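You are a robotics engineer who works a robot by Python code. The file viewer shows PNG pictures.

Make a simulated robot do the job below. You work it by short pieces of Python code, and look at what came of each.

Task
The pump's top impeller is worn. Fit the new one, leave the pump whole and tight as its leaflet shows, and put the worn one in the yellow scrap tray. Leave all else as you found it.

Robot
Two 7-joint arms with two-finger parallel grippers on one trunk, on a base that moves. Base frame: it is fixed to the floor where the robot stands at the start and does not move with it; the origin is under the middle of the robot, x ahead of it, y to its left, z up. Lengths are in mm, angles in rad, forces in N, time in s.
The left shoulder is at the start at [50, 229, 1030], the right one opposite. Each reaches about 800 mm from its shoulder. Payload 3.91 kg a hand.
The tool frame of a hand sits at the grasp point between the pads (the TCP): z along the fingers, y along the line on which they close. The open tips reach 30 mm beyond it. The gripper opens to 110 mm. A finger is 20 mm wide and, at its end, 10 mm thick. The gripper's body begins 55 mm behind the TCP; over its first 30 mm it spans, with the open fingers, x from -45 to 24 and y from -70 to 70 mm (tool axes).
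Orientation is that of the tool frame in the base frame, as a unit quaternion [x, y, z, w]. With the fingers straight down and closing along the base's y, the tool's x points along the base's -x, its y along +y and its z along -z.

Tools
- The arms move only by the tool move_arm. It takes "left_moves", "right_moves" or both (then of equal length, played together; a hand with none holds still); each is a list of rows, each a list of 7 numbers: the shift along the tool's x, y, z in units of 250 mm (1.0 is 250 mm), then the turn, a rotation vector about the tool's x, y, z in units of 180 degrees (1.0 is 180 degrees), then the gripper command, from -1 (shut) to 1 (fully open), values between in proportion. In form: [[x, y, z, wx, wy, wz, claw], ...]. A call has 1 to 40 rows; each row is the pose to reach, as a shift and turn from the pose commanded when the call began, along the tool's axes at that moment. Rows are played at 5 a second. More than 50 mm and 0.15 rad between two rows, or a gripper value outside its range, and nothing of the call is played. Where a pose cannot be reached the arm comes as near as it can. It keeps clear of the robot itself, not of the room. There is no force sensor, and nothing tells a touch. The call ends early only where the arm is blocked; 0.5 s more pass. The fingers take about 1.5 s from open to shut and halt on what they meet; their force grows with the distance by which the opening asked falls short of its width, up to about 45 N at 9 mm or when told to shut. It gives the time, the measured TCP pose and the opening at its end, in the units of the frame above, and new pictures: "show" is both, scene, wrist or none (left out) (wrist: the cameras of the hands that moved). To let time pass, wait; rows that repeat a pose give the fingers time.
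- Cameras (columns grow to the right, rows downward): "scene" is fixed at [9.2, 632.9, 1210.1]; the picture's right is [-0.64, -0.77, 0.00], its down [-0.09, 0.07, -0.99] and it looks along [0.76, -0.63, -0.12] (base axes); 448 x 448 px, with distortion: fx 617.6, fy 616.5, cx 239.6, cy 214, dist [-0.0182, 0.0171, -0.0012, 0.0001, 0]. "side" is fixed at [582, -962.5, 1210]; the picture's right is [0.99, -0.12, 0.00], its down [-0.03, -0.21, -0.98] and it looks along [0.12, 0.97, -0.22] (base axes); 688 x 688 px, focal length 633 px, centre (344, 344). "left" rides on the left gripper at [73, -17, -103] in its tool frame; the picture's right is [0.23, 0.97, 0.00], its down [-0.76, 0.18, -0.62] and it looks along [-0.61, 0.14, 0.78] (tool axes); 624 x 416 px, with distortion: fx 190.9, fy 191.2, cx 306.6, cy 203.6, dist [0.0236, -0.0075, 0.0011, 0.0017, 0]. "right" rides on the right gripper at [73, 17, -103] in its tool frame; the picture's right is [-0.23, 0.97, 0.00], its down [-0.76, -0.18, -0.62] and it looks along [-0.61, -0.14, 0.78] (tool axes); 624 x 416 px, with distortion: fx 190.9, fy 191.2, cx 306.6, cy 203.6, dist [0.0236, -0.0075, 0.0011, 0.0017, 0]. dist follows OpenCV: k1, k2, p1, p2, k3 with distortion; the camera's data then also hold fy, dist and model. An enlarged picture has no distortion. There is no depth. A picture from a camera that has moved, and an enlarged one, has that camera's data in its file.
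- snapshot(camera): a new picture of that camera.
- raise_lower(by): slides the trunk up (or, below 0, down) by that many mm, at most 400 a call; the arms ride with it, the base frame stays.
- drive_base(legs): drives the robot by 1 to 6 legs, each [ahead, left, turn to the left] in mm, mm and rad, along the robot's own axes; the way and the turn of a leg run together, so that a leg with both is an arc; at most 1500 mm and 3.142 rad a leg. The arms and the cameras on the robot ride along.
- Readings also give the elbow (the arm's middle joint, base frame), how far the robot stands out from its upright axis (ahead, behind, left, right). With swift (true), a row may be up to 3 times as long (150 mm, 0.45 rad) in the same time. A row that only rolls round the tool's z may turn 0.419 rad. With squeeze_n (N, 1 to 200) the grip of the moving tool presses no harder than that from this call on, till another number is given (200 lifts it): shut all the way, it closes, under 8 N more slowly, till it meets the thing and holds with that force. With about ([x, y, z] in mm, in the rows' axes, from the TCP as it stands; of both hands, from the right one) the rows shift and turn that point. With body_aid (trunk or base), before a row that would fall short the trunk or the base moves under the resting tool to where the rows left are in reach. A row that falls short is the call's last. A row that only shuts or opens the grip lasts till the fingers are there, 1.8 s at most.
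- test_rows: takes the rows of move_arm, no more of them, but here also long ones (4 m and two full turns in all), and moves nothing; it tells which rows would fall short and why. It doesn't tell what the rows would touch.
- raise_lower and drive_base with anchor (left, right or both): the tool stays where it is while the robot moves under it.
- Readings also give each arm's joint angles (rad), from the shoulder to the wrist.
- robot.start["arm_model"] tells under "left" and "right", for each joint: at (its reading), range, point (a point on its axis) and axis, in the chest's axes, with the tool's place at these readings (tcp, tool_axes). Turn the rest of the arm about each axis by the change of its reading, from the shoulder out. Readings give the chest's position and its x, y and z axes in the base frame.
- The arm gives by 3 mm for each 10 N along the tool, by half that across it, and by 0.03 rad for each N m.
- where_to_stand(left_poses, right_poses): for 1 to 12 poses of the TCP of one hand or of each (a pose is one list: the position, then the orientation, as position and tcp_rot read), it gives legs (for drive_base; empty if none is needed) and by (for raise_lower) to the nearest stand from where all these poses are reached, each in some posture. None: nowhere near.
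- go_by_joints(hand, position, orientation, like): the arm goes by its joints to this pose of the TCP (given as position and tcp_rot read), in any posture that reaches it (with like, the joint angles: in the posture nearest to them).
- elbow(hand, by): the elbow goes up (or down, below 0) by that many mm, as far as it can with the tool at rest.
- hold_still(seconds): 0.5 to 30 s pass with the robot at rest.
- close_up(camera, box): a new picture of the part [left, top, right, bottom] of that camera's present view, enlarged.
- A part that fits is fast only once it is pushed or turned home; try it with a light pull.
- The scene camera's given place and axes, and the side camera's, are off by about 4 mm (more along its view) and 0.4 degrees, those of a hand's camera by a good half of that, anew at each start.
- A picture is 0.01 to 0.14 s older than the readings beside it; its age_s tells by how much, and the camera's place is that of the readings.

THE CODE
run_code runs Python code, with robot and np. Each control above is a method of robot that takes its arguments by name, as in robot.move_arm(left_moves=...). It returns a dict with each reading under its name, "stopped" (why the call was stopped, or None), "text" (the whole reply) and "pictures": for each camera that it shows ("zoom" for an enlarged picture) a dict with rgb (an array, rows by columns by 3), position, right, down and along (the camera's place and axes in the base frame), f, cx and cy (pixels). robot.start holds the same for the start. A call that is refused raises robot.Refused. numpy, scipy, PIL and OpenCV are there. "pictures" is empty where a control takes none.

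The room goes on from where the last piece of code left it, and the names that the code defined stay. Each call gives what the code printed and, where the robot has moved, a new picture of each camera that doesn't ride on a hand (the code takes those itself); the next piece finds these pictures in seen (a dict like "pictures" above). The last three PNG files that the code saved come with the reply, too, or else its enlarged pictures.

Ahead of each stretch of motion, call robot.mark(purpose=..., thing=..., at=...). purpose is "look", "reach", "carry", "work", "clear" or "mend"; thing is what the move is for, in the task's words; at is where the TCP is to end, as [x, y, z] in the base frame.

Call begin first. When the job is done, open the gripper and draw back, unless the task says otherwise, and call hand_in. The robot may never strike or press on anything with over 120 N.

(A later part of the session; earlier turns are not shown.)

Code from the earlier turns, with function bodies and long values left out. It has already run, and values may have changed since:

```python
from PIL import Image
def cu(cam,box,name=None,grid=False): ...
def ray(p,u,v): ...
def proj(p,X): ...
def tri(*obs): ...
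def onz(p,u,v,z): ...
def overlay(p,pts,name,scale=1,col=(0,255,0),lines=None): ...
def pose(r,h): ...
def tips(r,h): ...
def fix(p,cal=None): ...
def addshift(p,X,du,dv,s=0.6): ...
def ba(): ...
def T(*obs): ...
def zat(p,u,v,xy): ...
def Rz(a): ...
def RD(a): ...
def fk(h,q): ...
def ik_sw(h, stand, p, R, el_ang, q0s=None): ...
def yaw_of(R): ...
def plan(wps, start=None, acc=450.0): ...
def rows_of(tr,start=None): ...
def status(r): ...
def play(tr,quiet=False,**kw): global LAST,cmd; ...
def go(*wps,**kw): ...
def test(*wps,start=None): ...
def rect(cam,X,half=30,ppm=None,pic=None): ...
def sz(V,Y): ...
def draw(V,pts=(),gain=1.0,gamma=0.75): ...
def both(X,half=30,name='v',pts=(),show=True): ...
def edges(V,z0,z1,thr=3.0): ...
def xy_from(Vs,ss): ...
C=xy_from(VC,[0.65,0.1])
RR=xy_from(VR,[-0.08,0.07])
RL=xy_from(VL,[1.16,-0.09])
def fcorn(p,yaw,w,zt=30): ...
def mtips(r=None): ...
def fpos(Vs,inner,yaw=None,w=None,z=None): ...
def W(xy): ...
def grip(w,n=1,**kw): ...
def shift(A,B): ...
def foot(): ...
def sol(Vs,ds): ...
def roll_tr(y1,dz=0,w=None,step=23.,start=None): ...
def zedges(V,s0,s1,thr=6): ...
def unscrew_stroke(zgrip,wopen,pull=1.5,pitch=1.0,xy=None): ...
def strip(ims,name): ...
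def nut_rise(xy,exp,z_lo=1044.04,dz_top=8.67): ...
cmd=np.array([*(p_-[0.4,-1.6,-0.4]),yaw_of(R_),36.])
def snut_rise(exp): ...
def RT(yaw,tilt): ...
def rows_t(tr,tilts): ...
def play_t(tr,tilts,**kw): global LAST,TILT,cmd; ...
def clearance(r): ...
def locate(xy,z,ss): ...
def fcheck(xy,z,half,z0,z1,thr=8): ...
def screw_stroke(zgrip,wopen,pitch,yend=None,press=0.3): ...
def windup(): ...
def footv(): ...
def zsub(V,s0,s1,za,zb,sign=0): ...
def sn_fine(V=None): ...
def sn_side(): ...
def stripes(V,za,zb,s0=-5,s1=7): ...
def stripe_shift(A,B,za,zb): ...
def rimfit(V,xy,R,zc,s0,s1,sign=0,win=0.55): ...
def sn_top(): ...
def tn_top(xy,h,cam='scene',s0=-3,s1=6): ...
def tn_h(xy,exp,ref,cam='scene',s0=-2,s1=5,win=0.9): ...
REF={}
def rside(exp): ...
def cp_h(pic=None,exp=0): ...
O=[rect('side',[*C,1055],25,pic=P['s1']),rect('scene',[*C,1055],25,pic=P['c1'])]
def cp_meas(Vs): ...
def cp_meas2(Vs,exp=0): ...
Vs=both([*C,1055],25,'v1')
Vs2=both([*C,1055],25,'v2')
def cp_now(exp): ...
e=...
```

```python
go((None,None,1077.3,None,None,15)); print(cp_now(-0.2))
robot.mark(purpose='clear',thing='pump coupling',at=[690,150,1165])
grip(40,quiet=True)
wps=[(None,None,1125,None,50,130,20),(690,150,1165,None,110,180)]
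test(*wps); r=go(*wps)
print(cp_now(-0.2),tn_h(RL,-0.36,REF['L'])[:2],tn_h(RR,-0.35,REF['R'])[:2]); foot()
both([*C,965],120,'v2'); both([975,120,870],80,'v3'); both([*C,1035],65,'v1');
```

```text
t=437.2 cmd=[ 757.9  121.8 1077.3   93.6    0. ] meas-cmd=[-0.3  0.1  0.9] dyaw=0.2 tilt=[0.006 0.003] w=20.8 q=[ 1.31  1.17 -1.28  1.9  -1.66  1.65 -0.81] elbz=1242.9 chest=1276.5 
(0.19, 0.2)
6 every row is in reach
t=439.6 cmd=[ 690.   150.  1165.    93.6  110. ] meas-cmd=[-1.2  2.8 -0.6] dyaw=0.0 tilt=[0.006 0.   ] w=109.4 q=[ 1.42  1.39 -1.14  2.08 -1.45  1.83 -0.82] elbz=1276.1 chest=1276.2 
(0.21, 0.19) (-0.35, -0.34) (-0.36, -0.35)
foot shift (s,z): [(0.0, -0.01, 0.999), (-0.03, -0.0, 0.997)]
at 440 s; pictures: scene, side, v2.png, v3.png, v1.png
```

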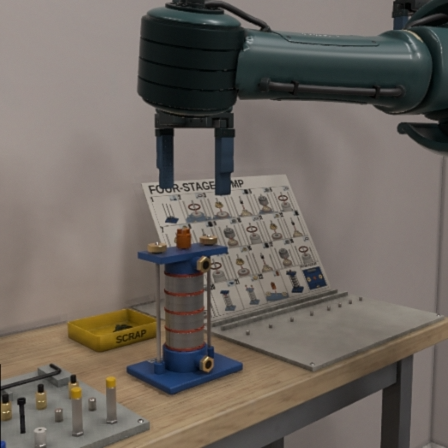

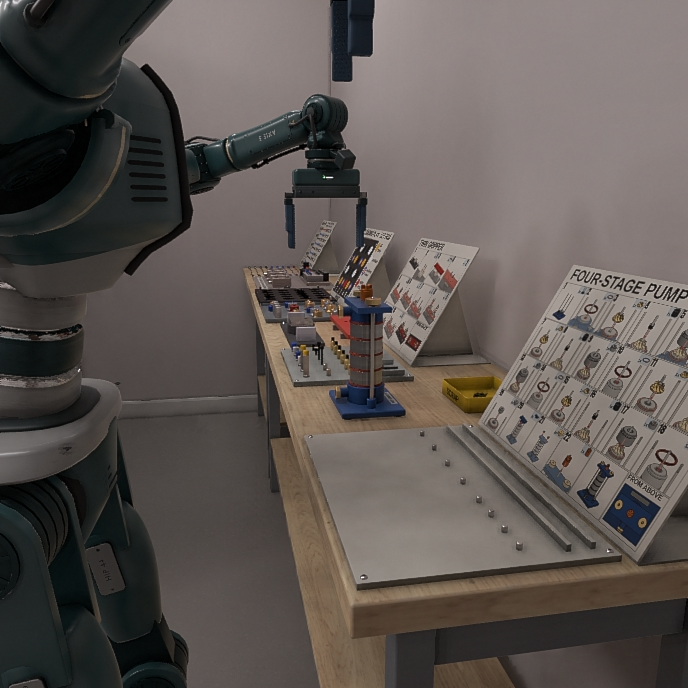

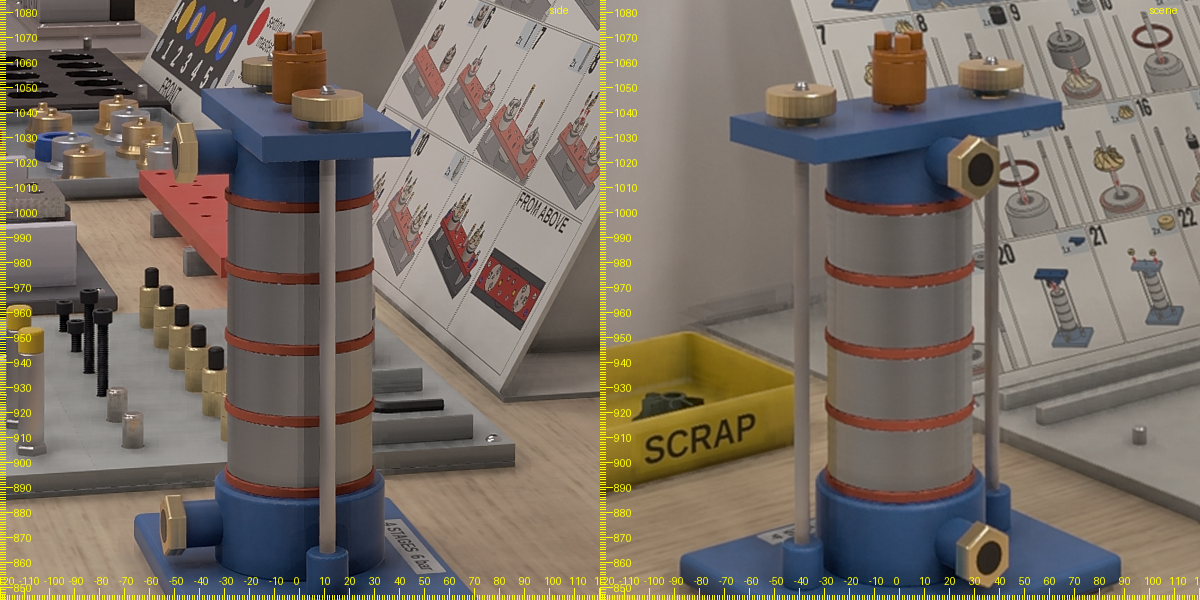

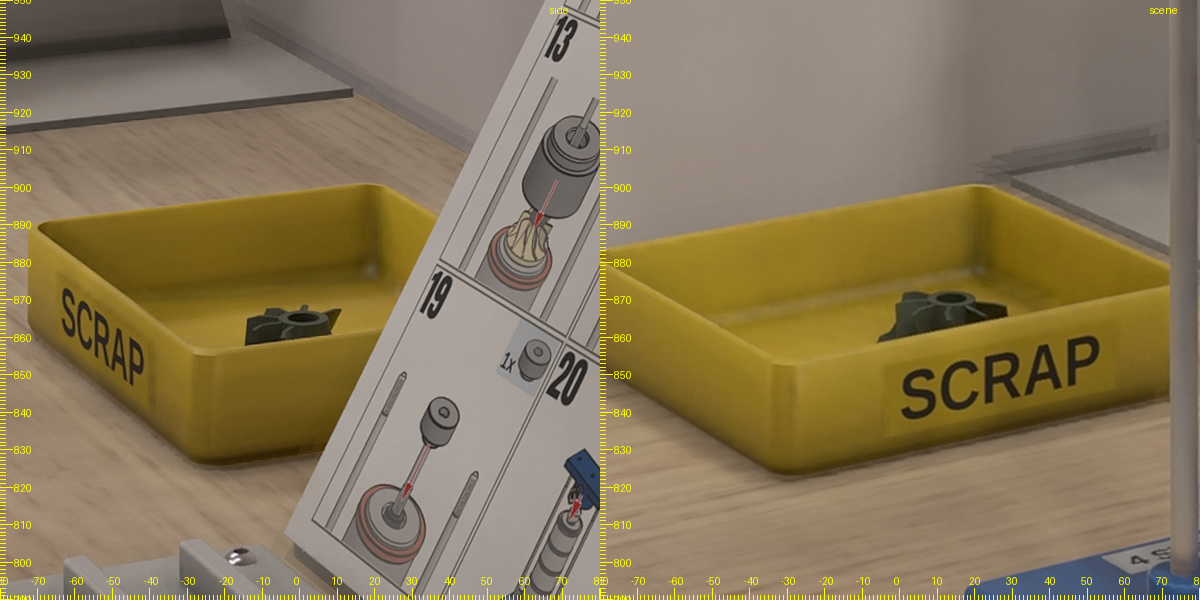

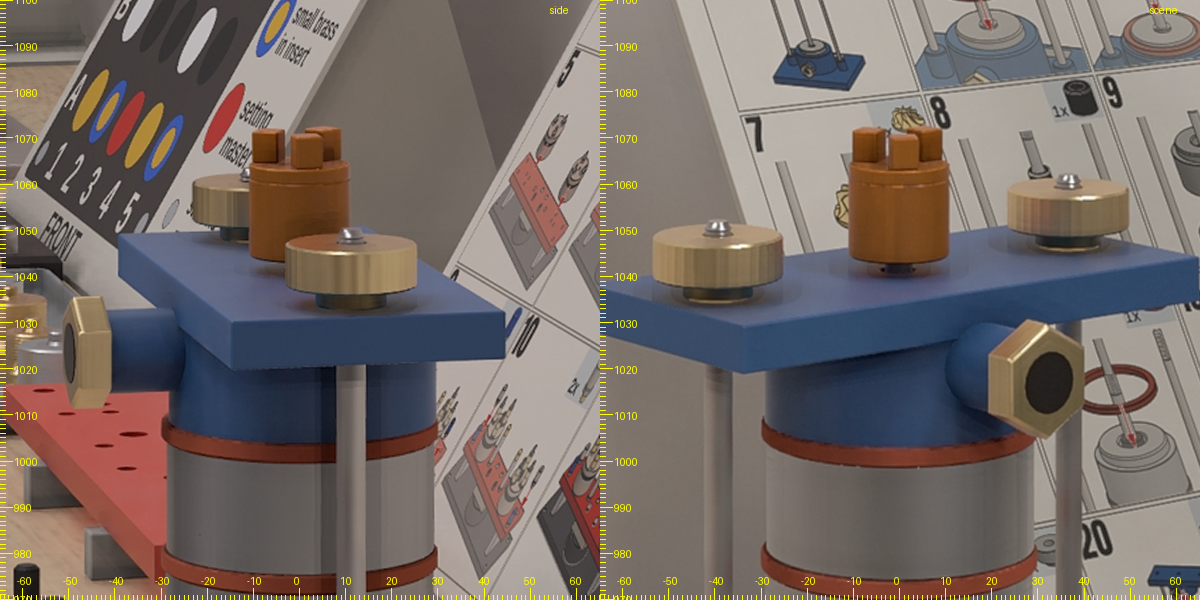

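```python
robot.mark(purpose='mend',thing='pump coupling',at=[*C,1097])
r=go((757.9,121.8,1128,None,2,150,15),(None,None,1105,None,0,70),(None,None,1097.9,None,0,12))
def cp_bot(exp):
    V=rect('scene',[*C,1055],25); return round(rimfit(V,C,10.9,1044.87+exp,-8,8,1,1.0)-rimfit(O[1],C,10.9,1044.87,-8,8,1,1.0),2)
e=cp_bot(0); print(e)
for k in range(6):
    if e<-0.12: break
    q=cmd.copy(); q[2]-=0.5; play(q); e=cp_bot(-0.3); print(e)
both([*C,1060],25,'v1'); foot()
```

```text
t=441.6 cmd=[ 757.9  121.8 1097.9   93.6    0. ] meas-cmd=[ 1.5 -0.1  3.4] dyaw=0.1 tilt=[0.007 0.002] w=0.3 q=[ 1.33  1.17 -1.24  1.89 -1.63  1.7  -0.81] elbz=1251.1 chest=1278.4 
-0.88
foot shift (s,z): [(0.04, -0.01, 0.999), (-0.04, -0.0, 0.998)]
at 442 s; pictures: scene, side, v1.png
```

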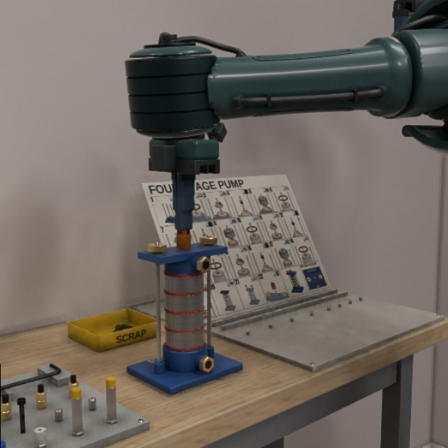

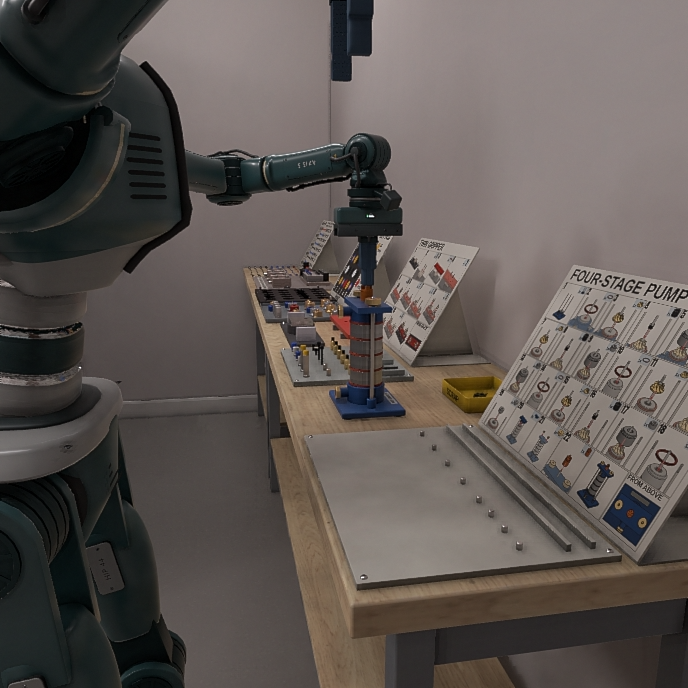

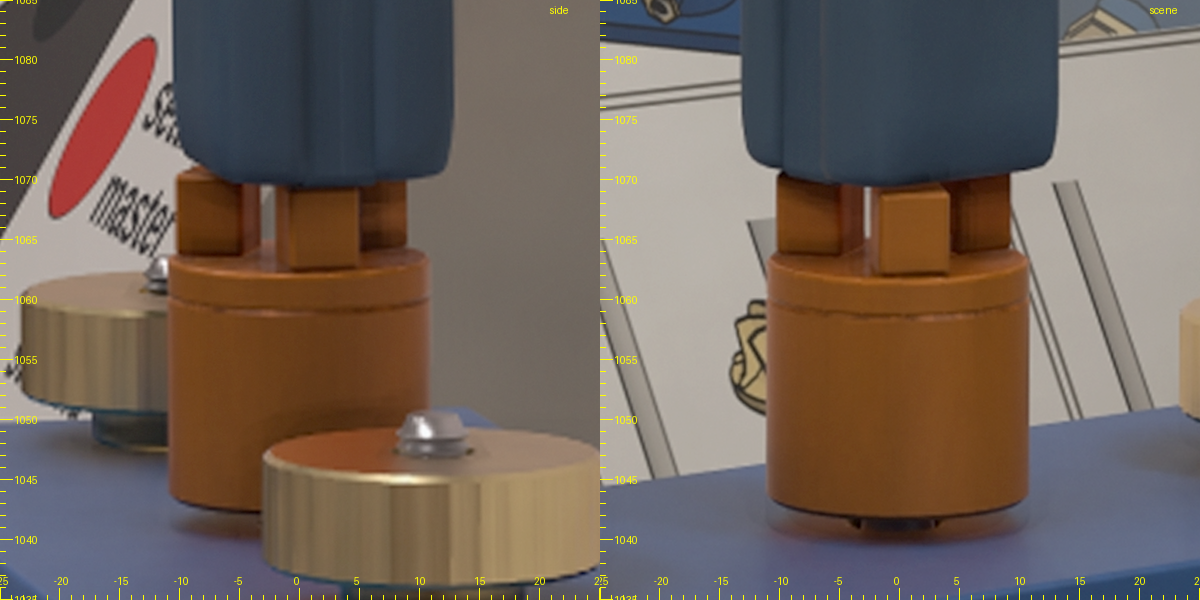

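```python
robot.mark(purpose='clear',thing='pump coupling',at=[690,150,1170])
wps=[(None,None,1128,None,10,130,15),(690,150,1170,None,110,180)]
test(*wps); r=go(*wps)
print('coupling',cp_bot(-0.8),'nuts',tn_h(RL,-0.36,REF['L'])[:2],tn_h(RR,-0.35,REF['R'])[:2]); foot()
both([*C,1035],65,'v1')
for c in ('side','scene'):
    a=robot.start['pictures'][c]['rgb']; b=robot.snapshot(camera=c)['pictures'][c]['rgb']
    if c=='side': a,b=a[215:600,235:688],b[215:600,235:688]
    else: a,b=a[165:448],b[165:448]
    strip([Image.fromarray(a),Image.fromarray(b)],'cmp_'+c)
```

```text
5 every row is in reach
t=443.1 cmd=[ 690.   150.  1170.    93.6  110. ] meas-cmd=[-0.4 -1.8  2.2] dyaw=0.1 tilt=[ 0.007 -0.001] w=107.9 q=[ 1.42  1.38 -1.12  2.08 -1.44  1.85 -0.8 ] elbz=1273.6 chest=1278.6 
coupling -1.14 nuts (-0.34, -0.34) (-0.37, -0.35)
foot shift (s,z): [(0.01, -0.02, 0.999), (-0.03, -0.0, 0.997)]
at 443 s; pictures: scene, side, v1.png, cmp_side.png, cmp_scene.png
```

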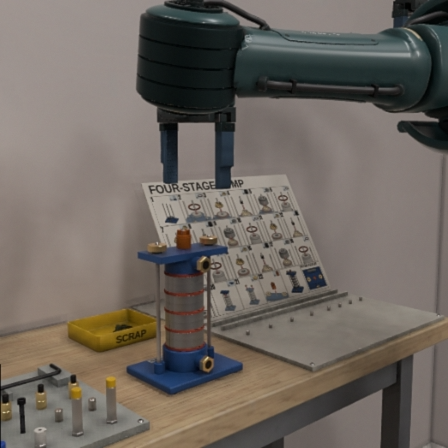

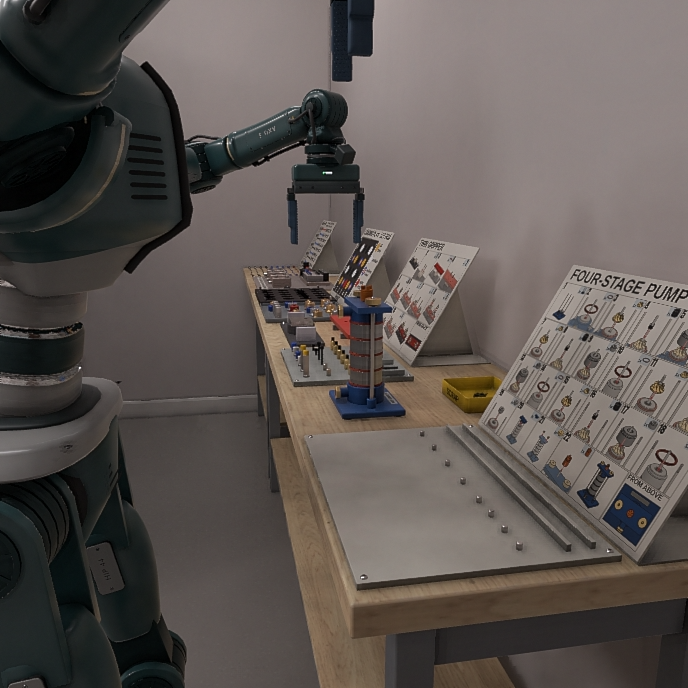

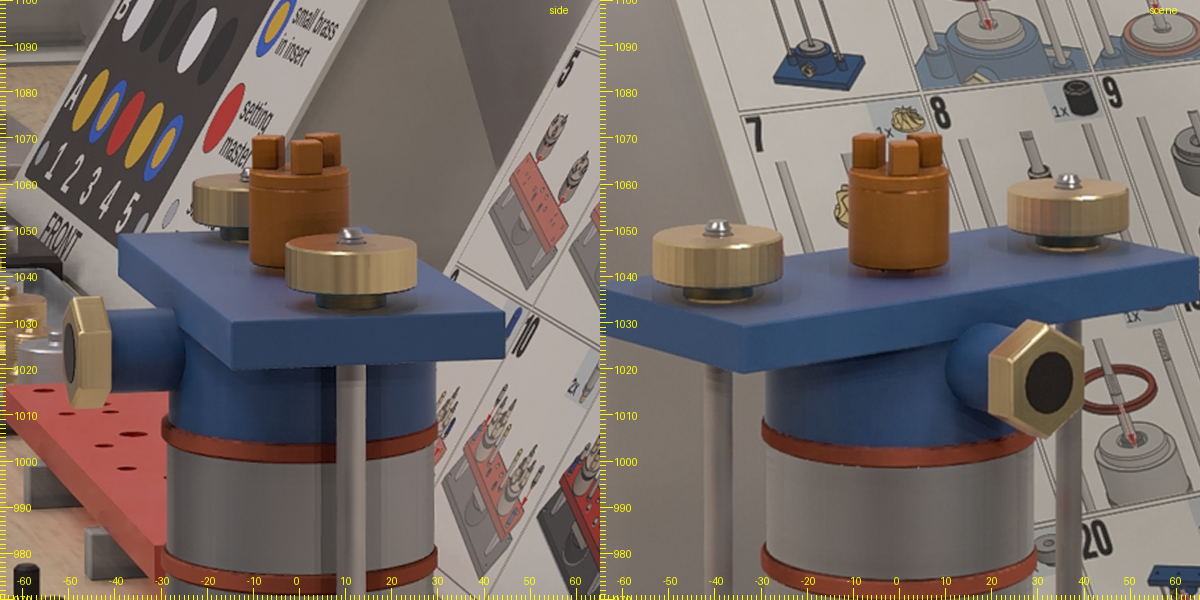

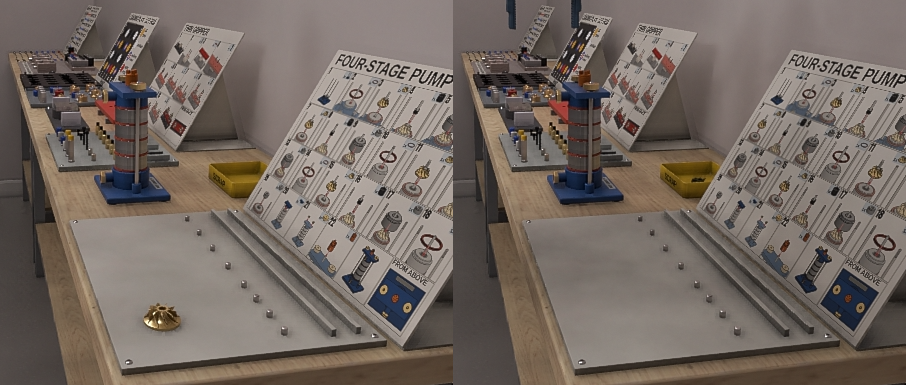

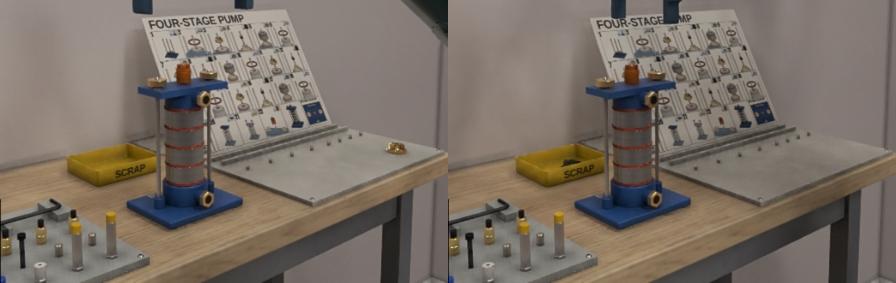

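Request:
hand_in()

```text
Handed in.
```

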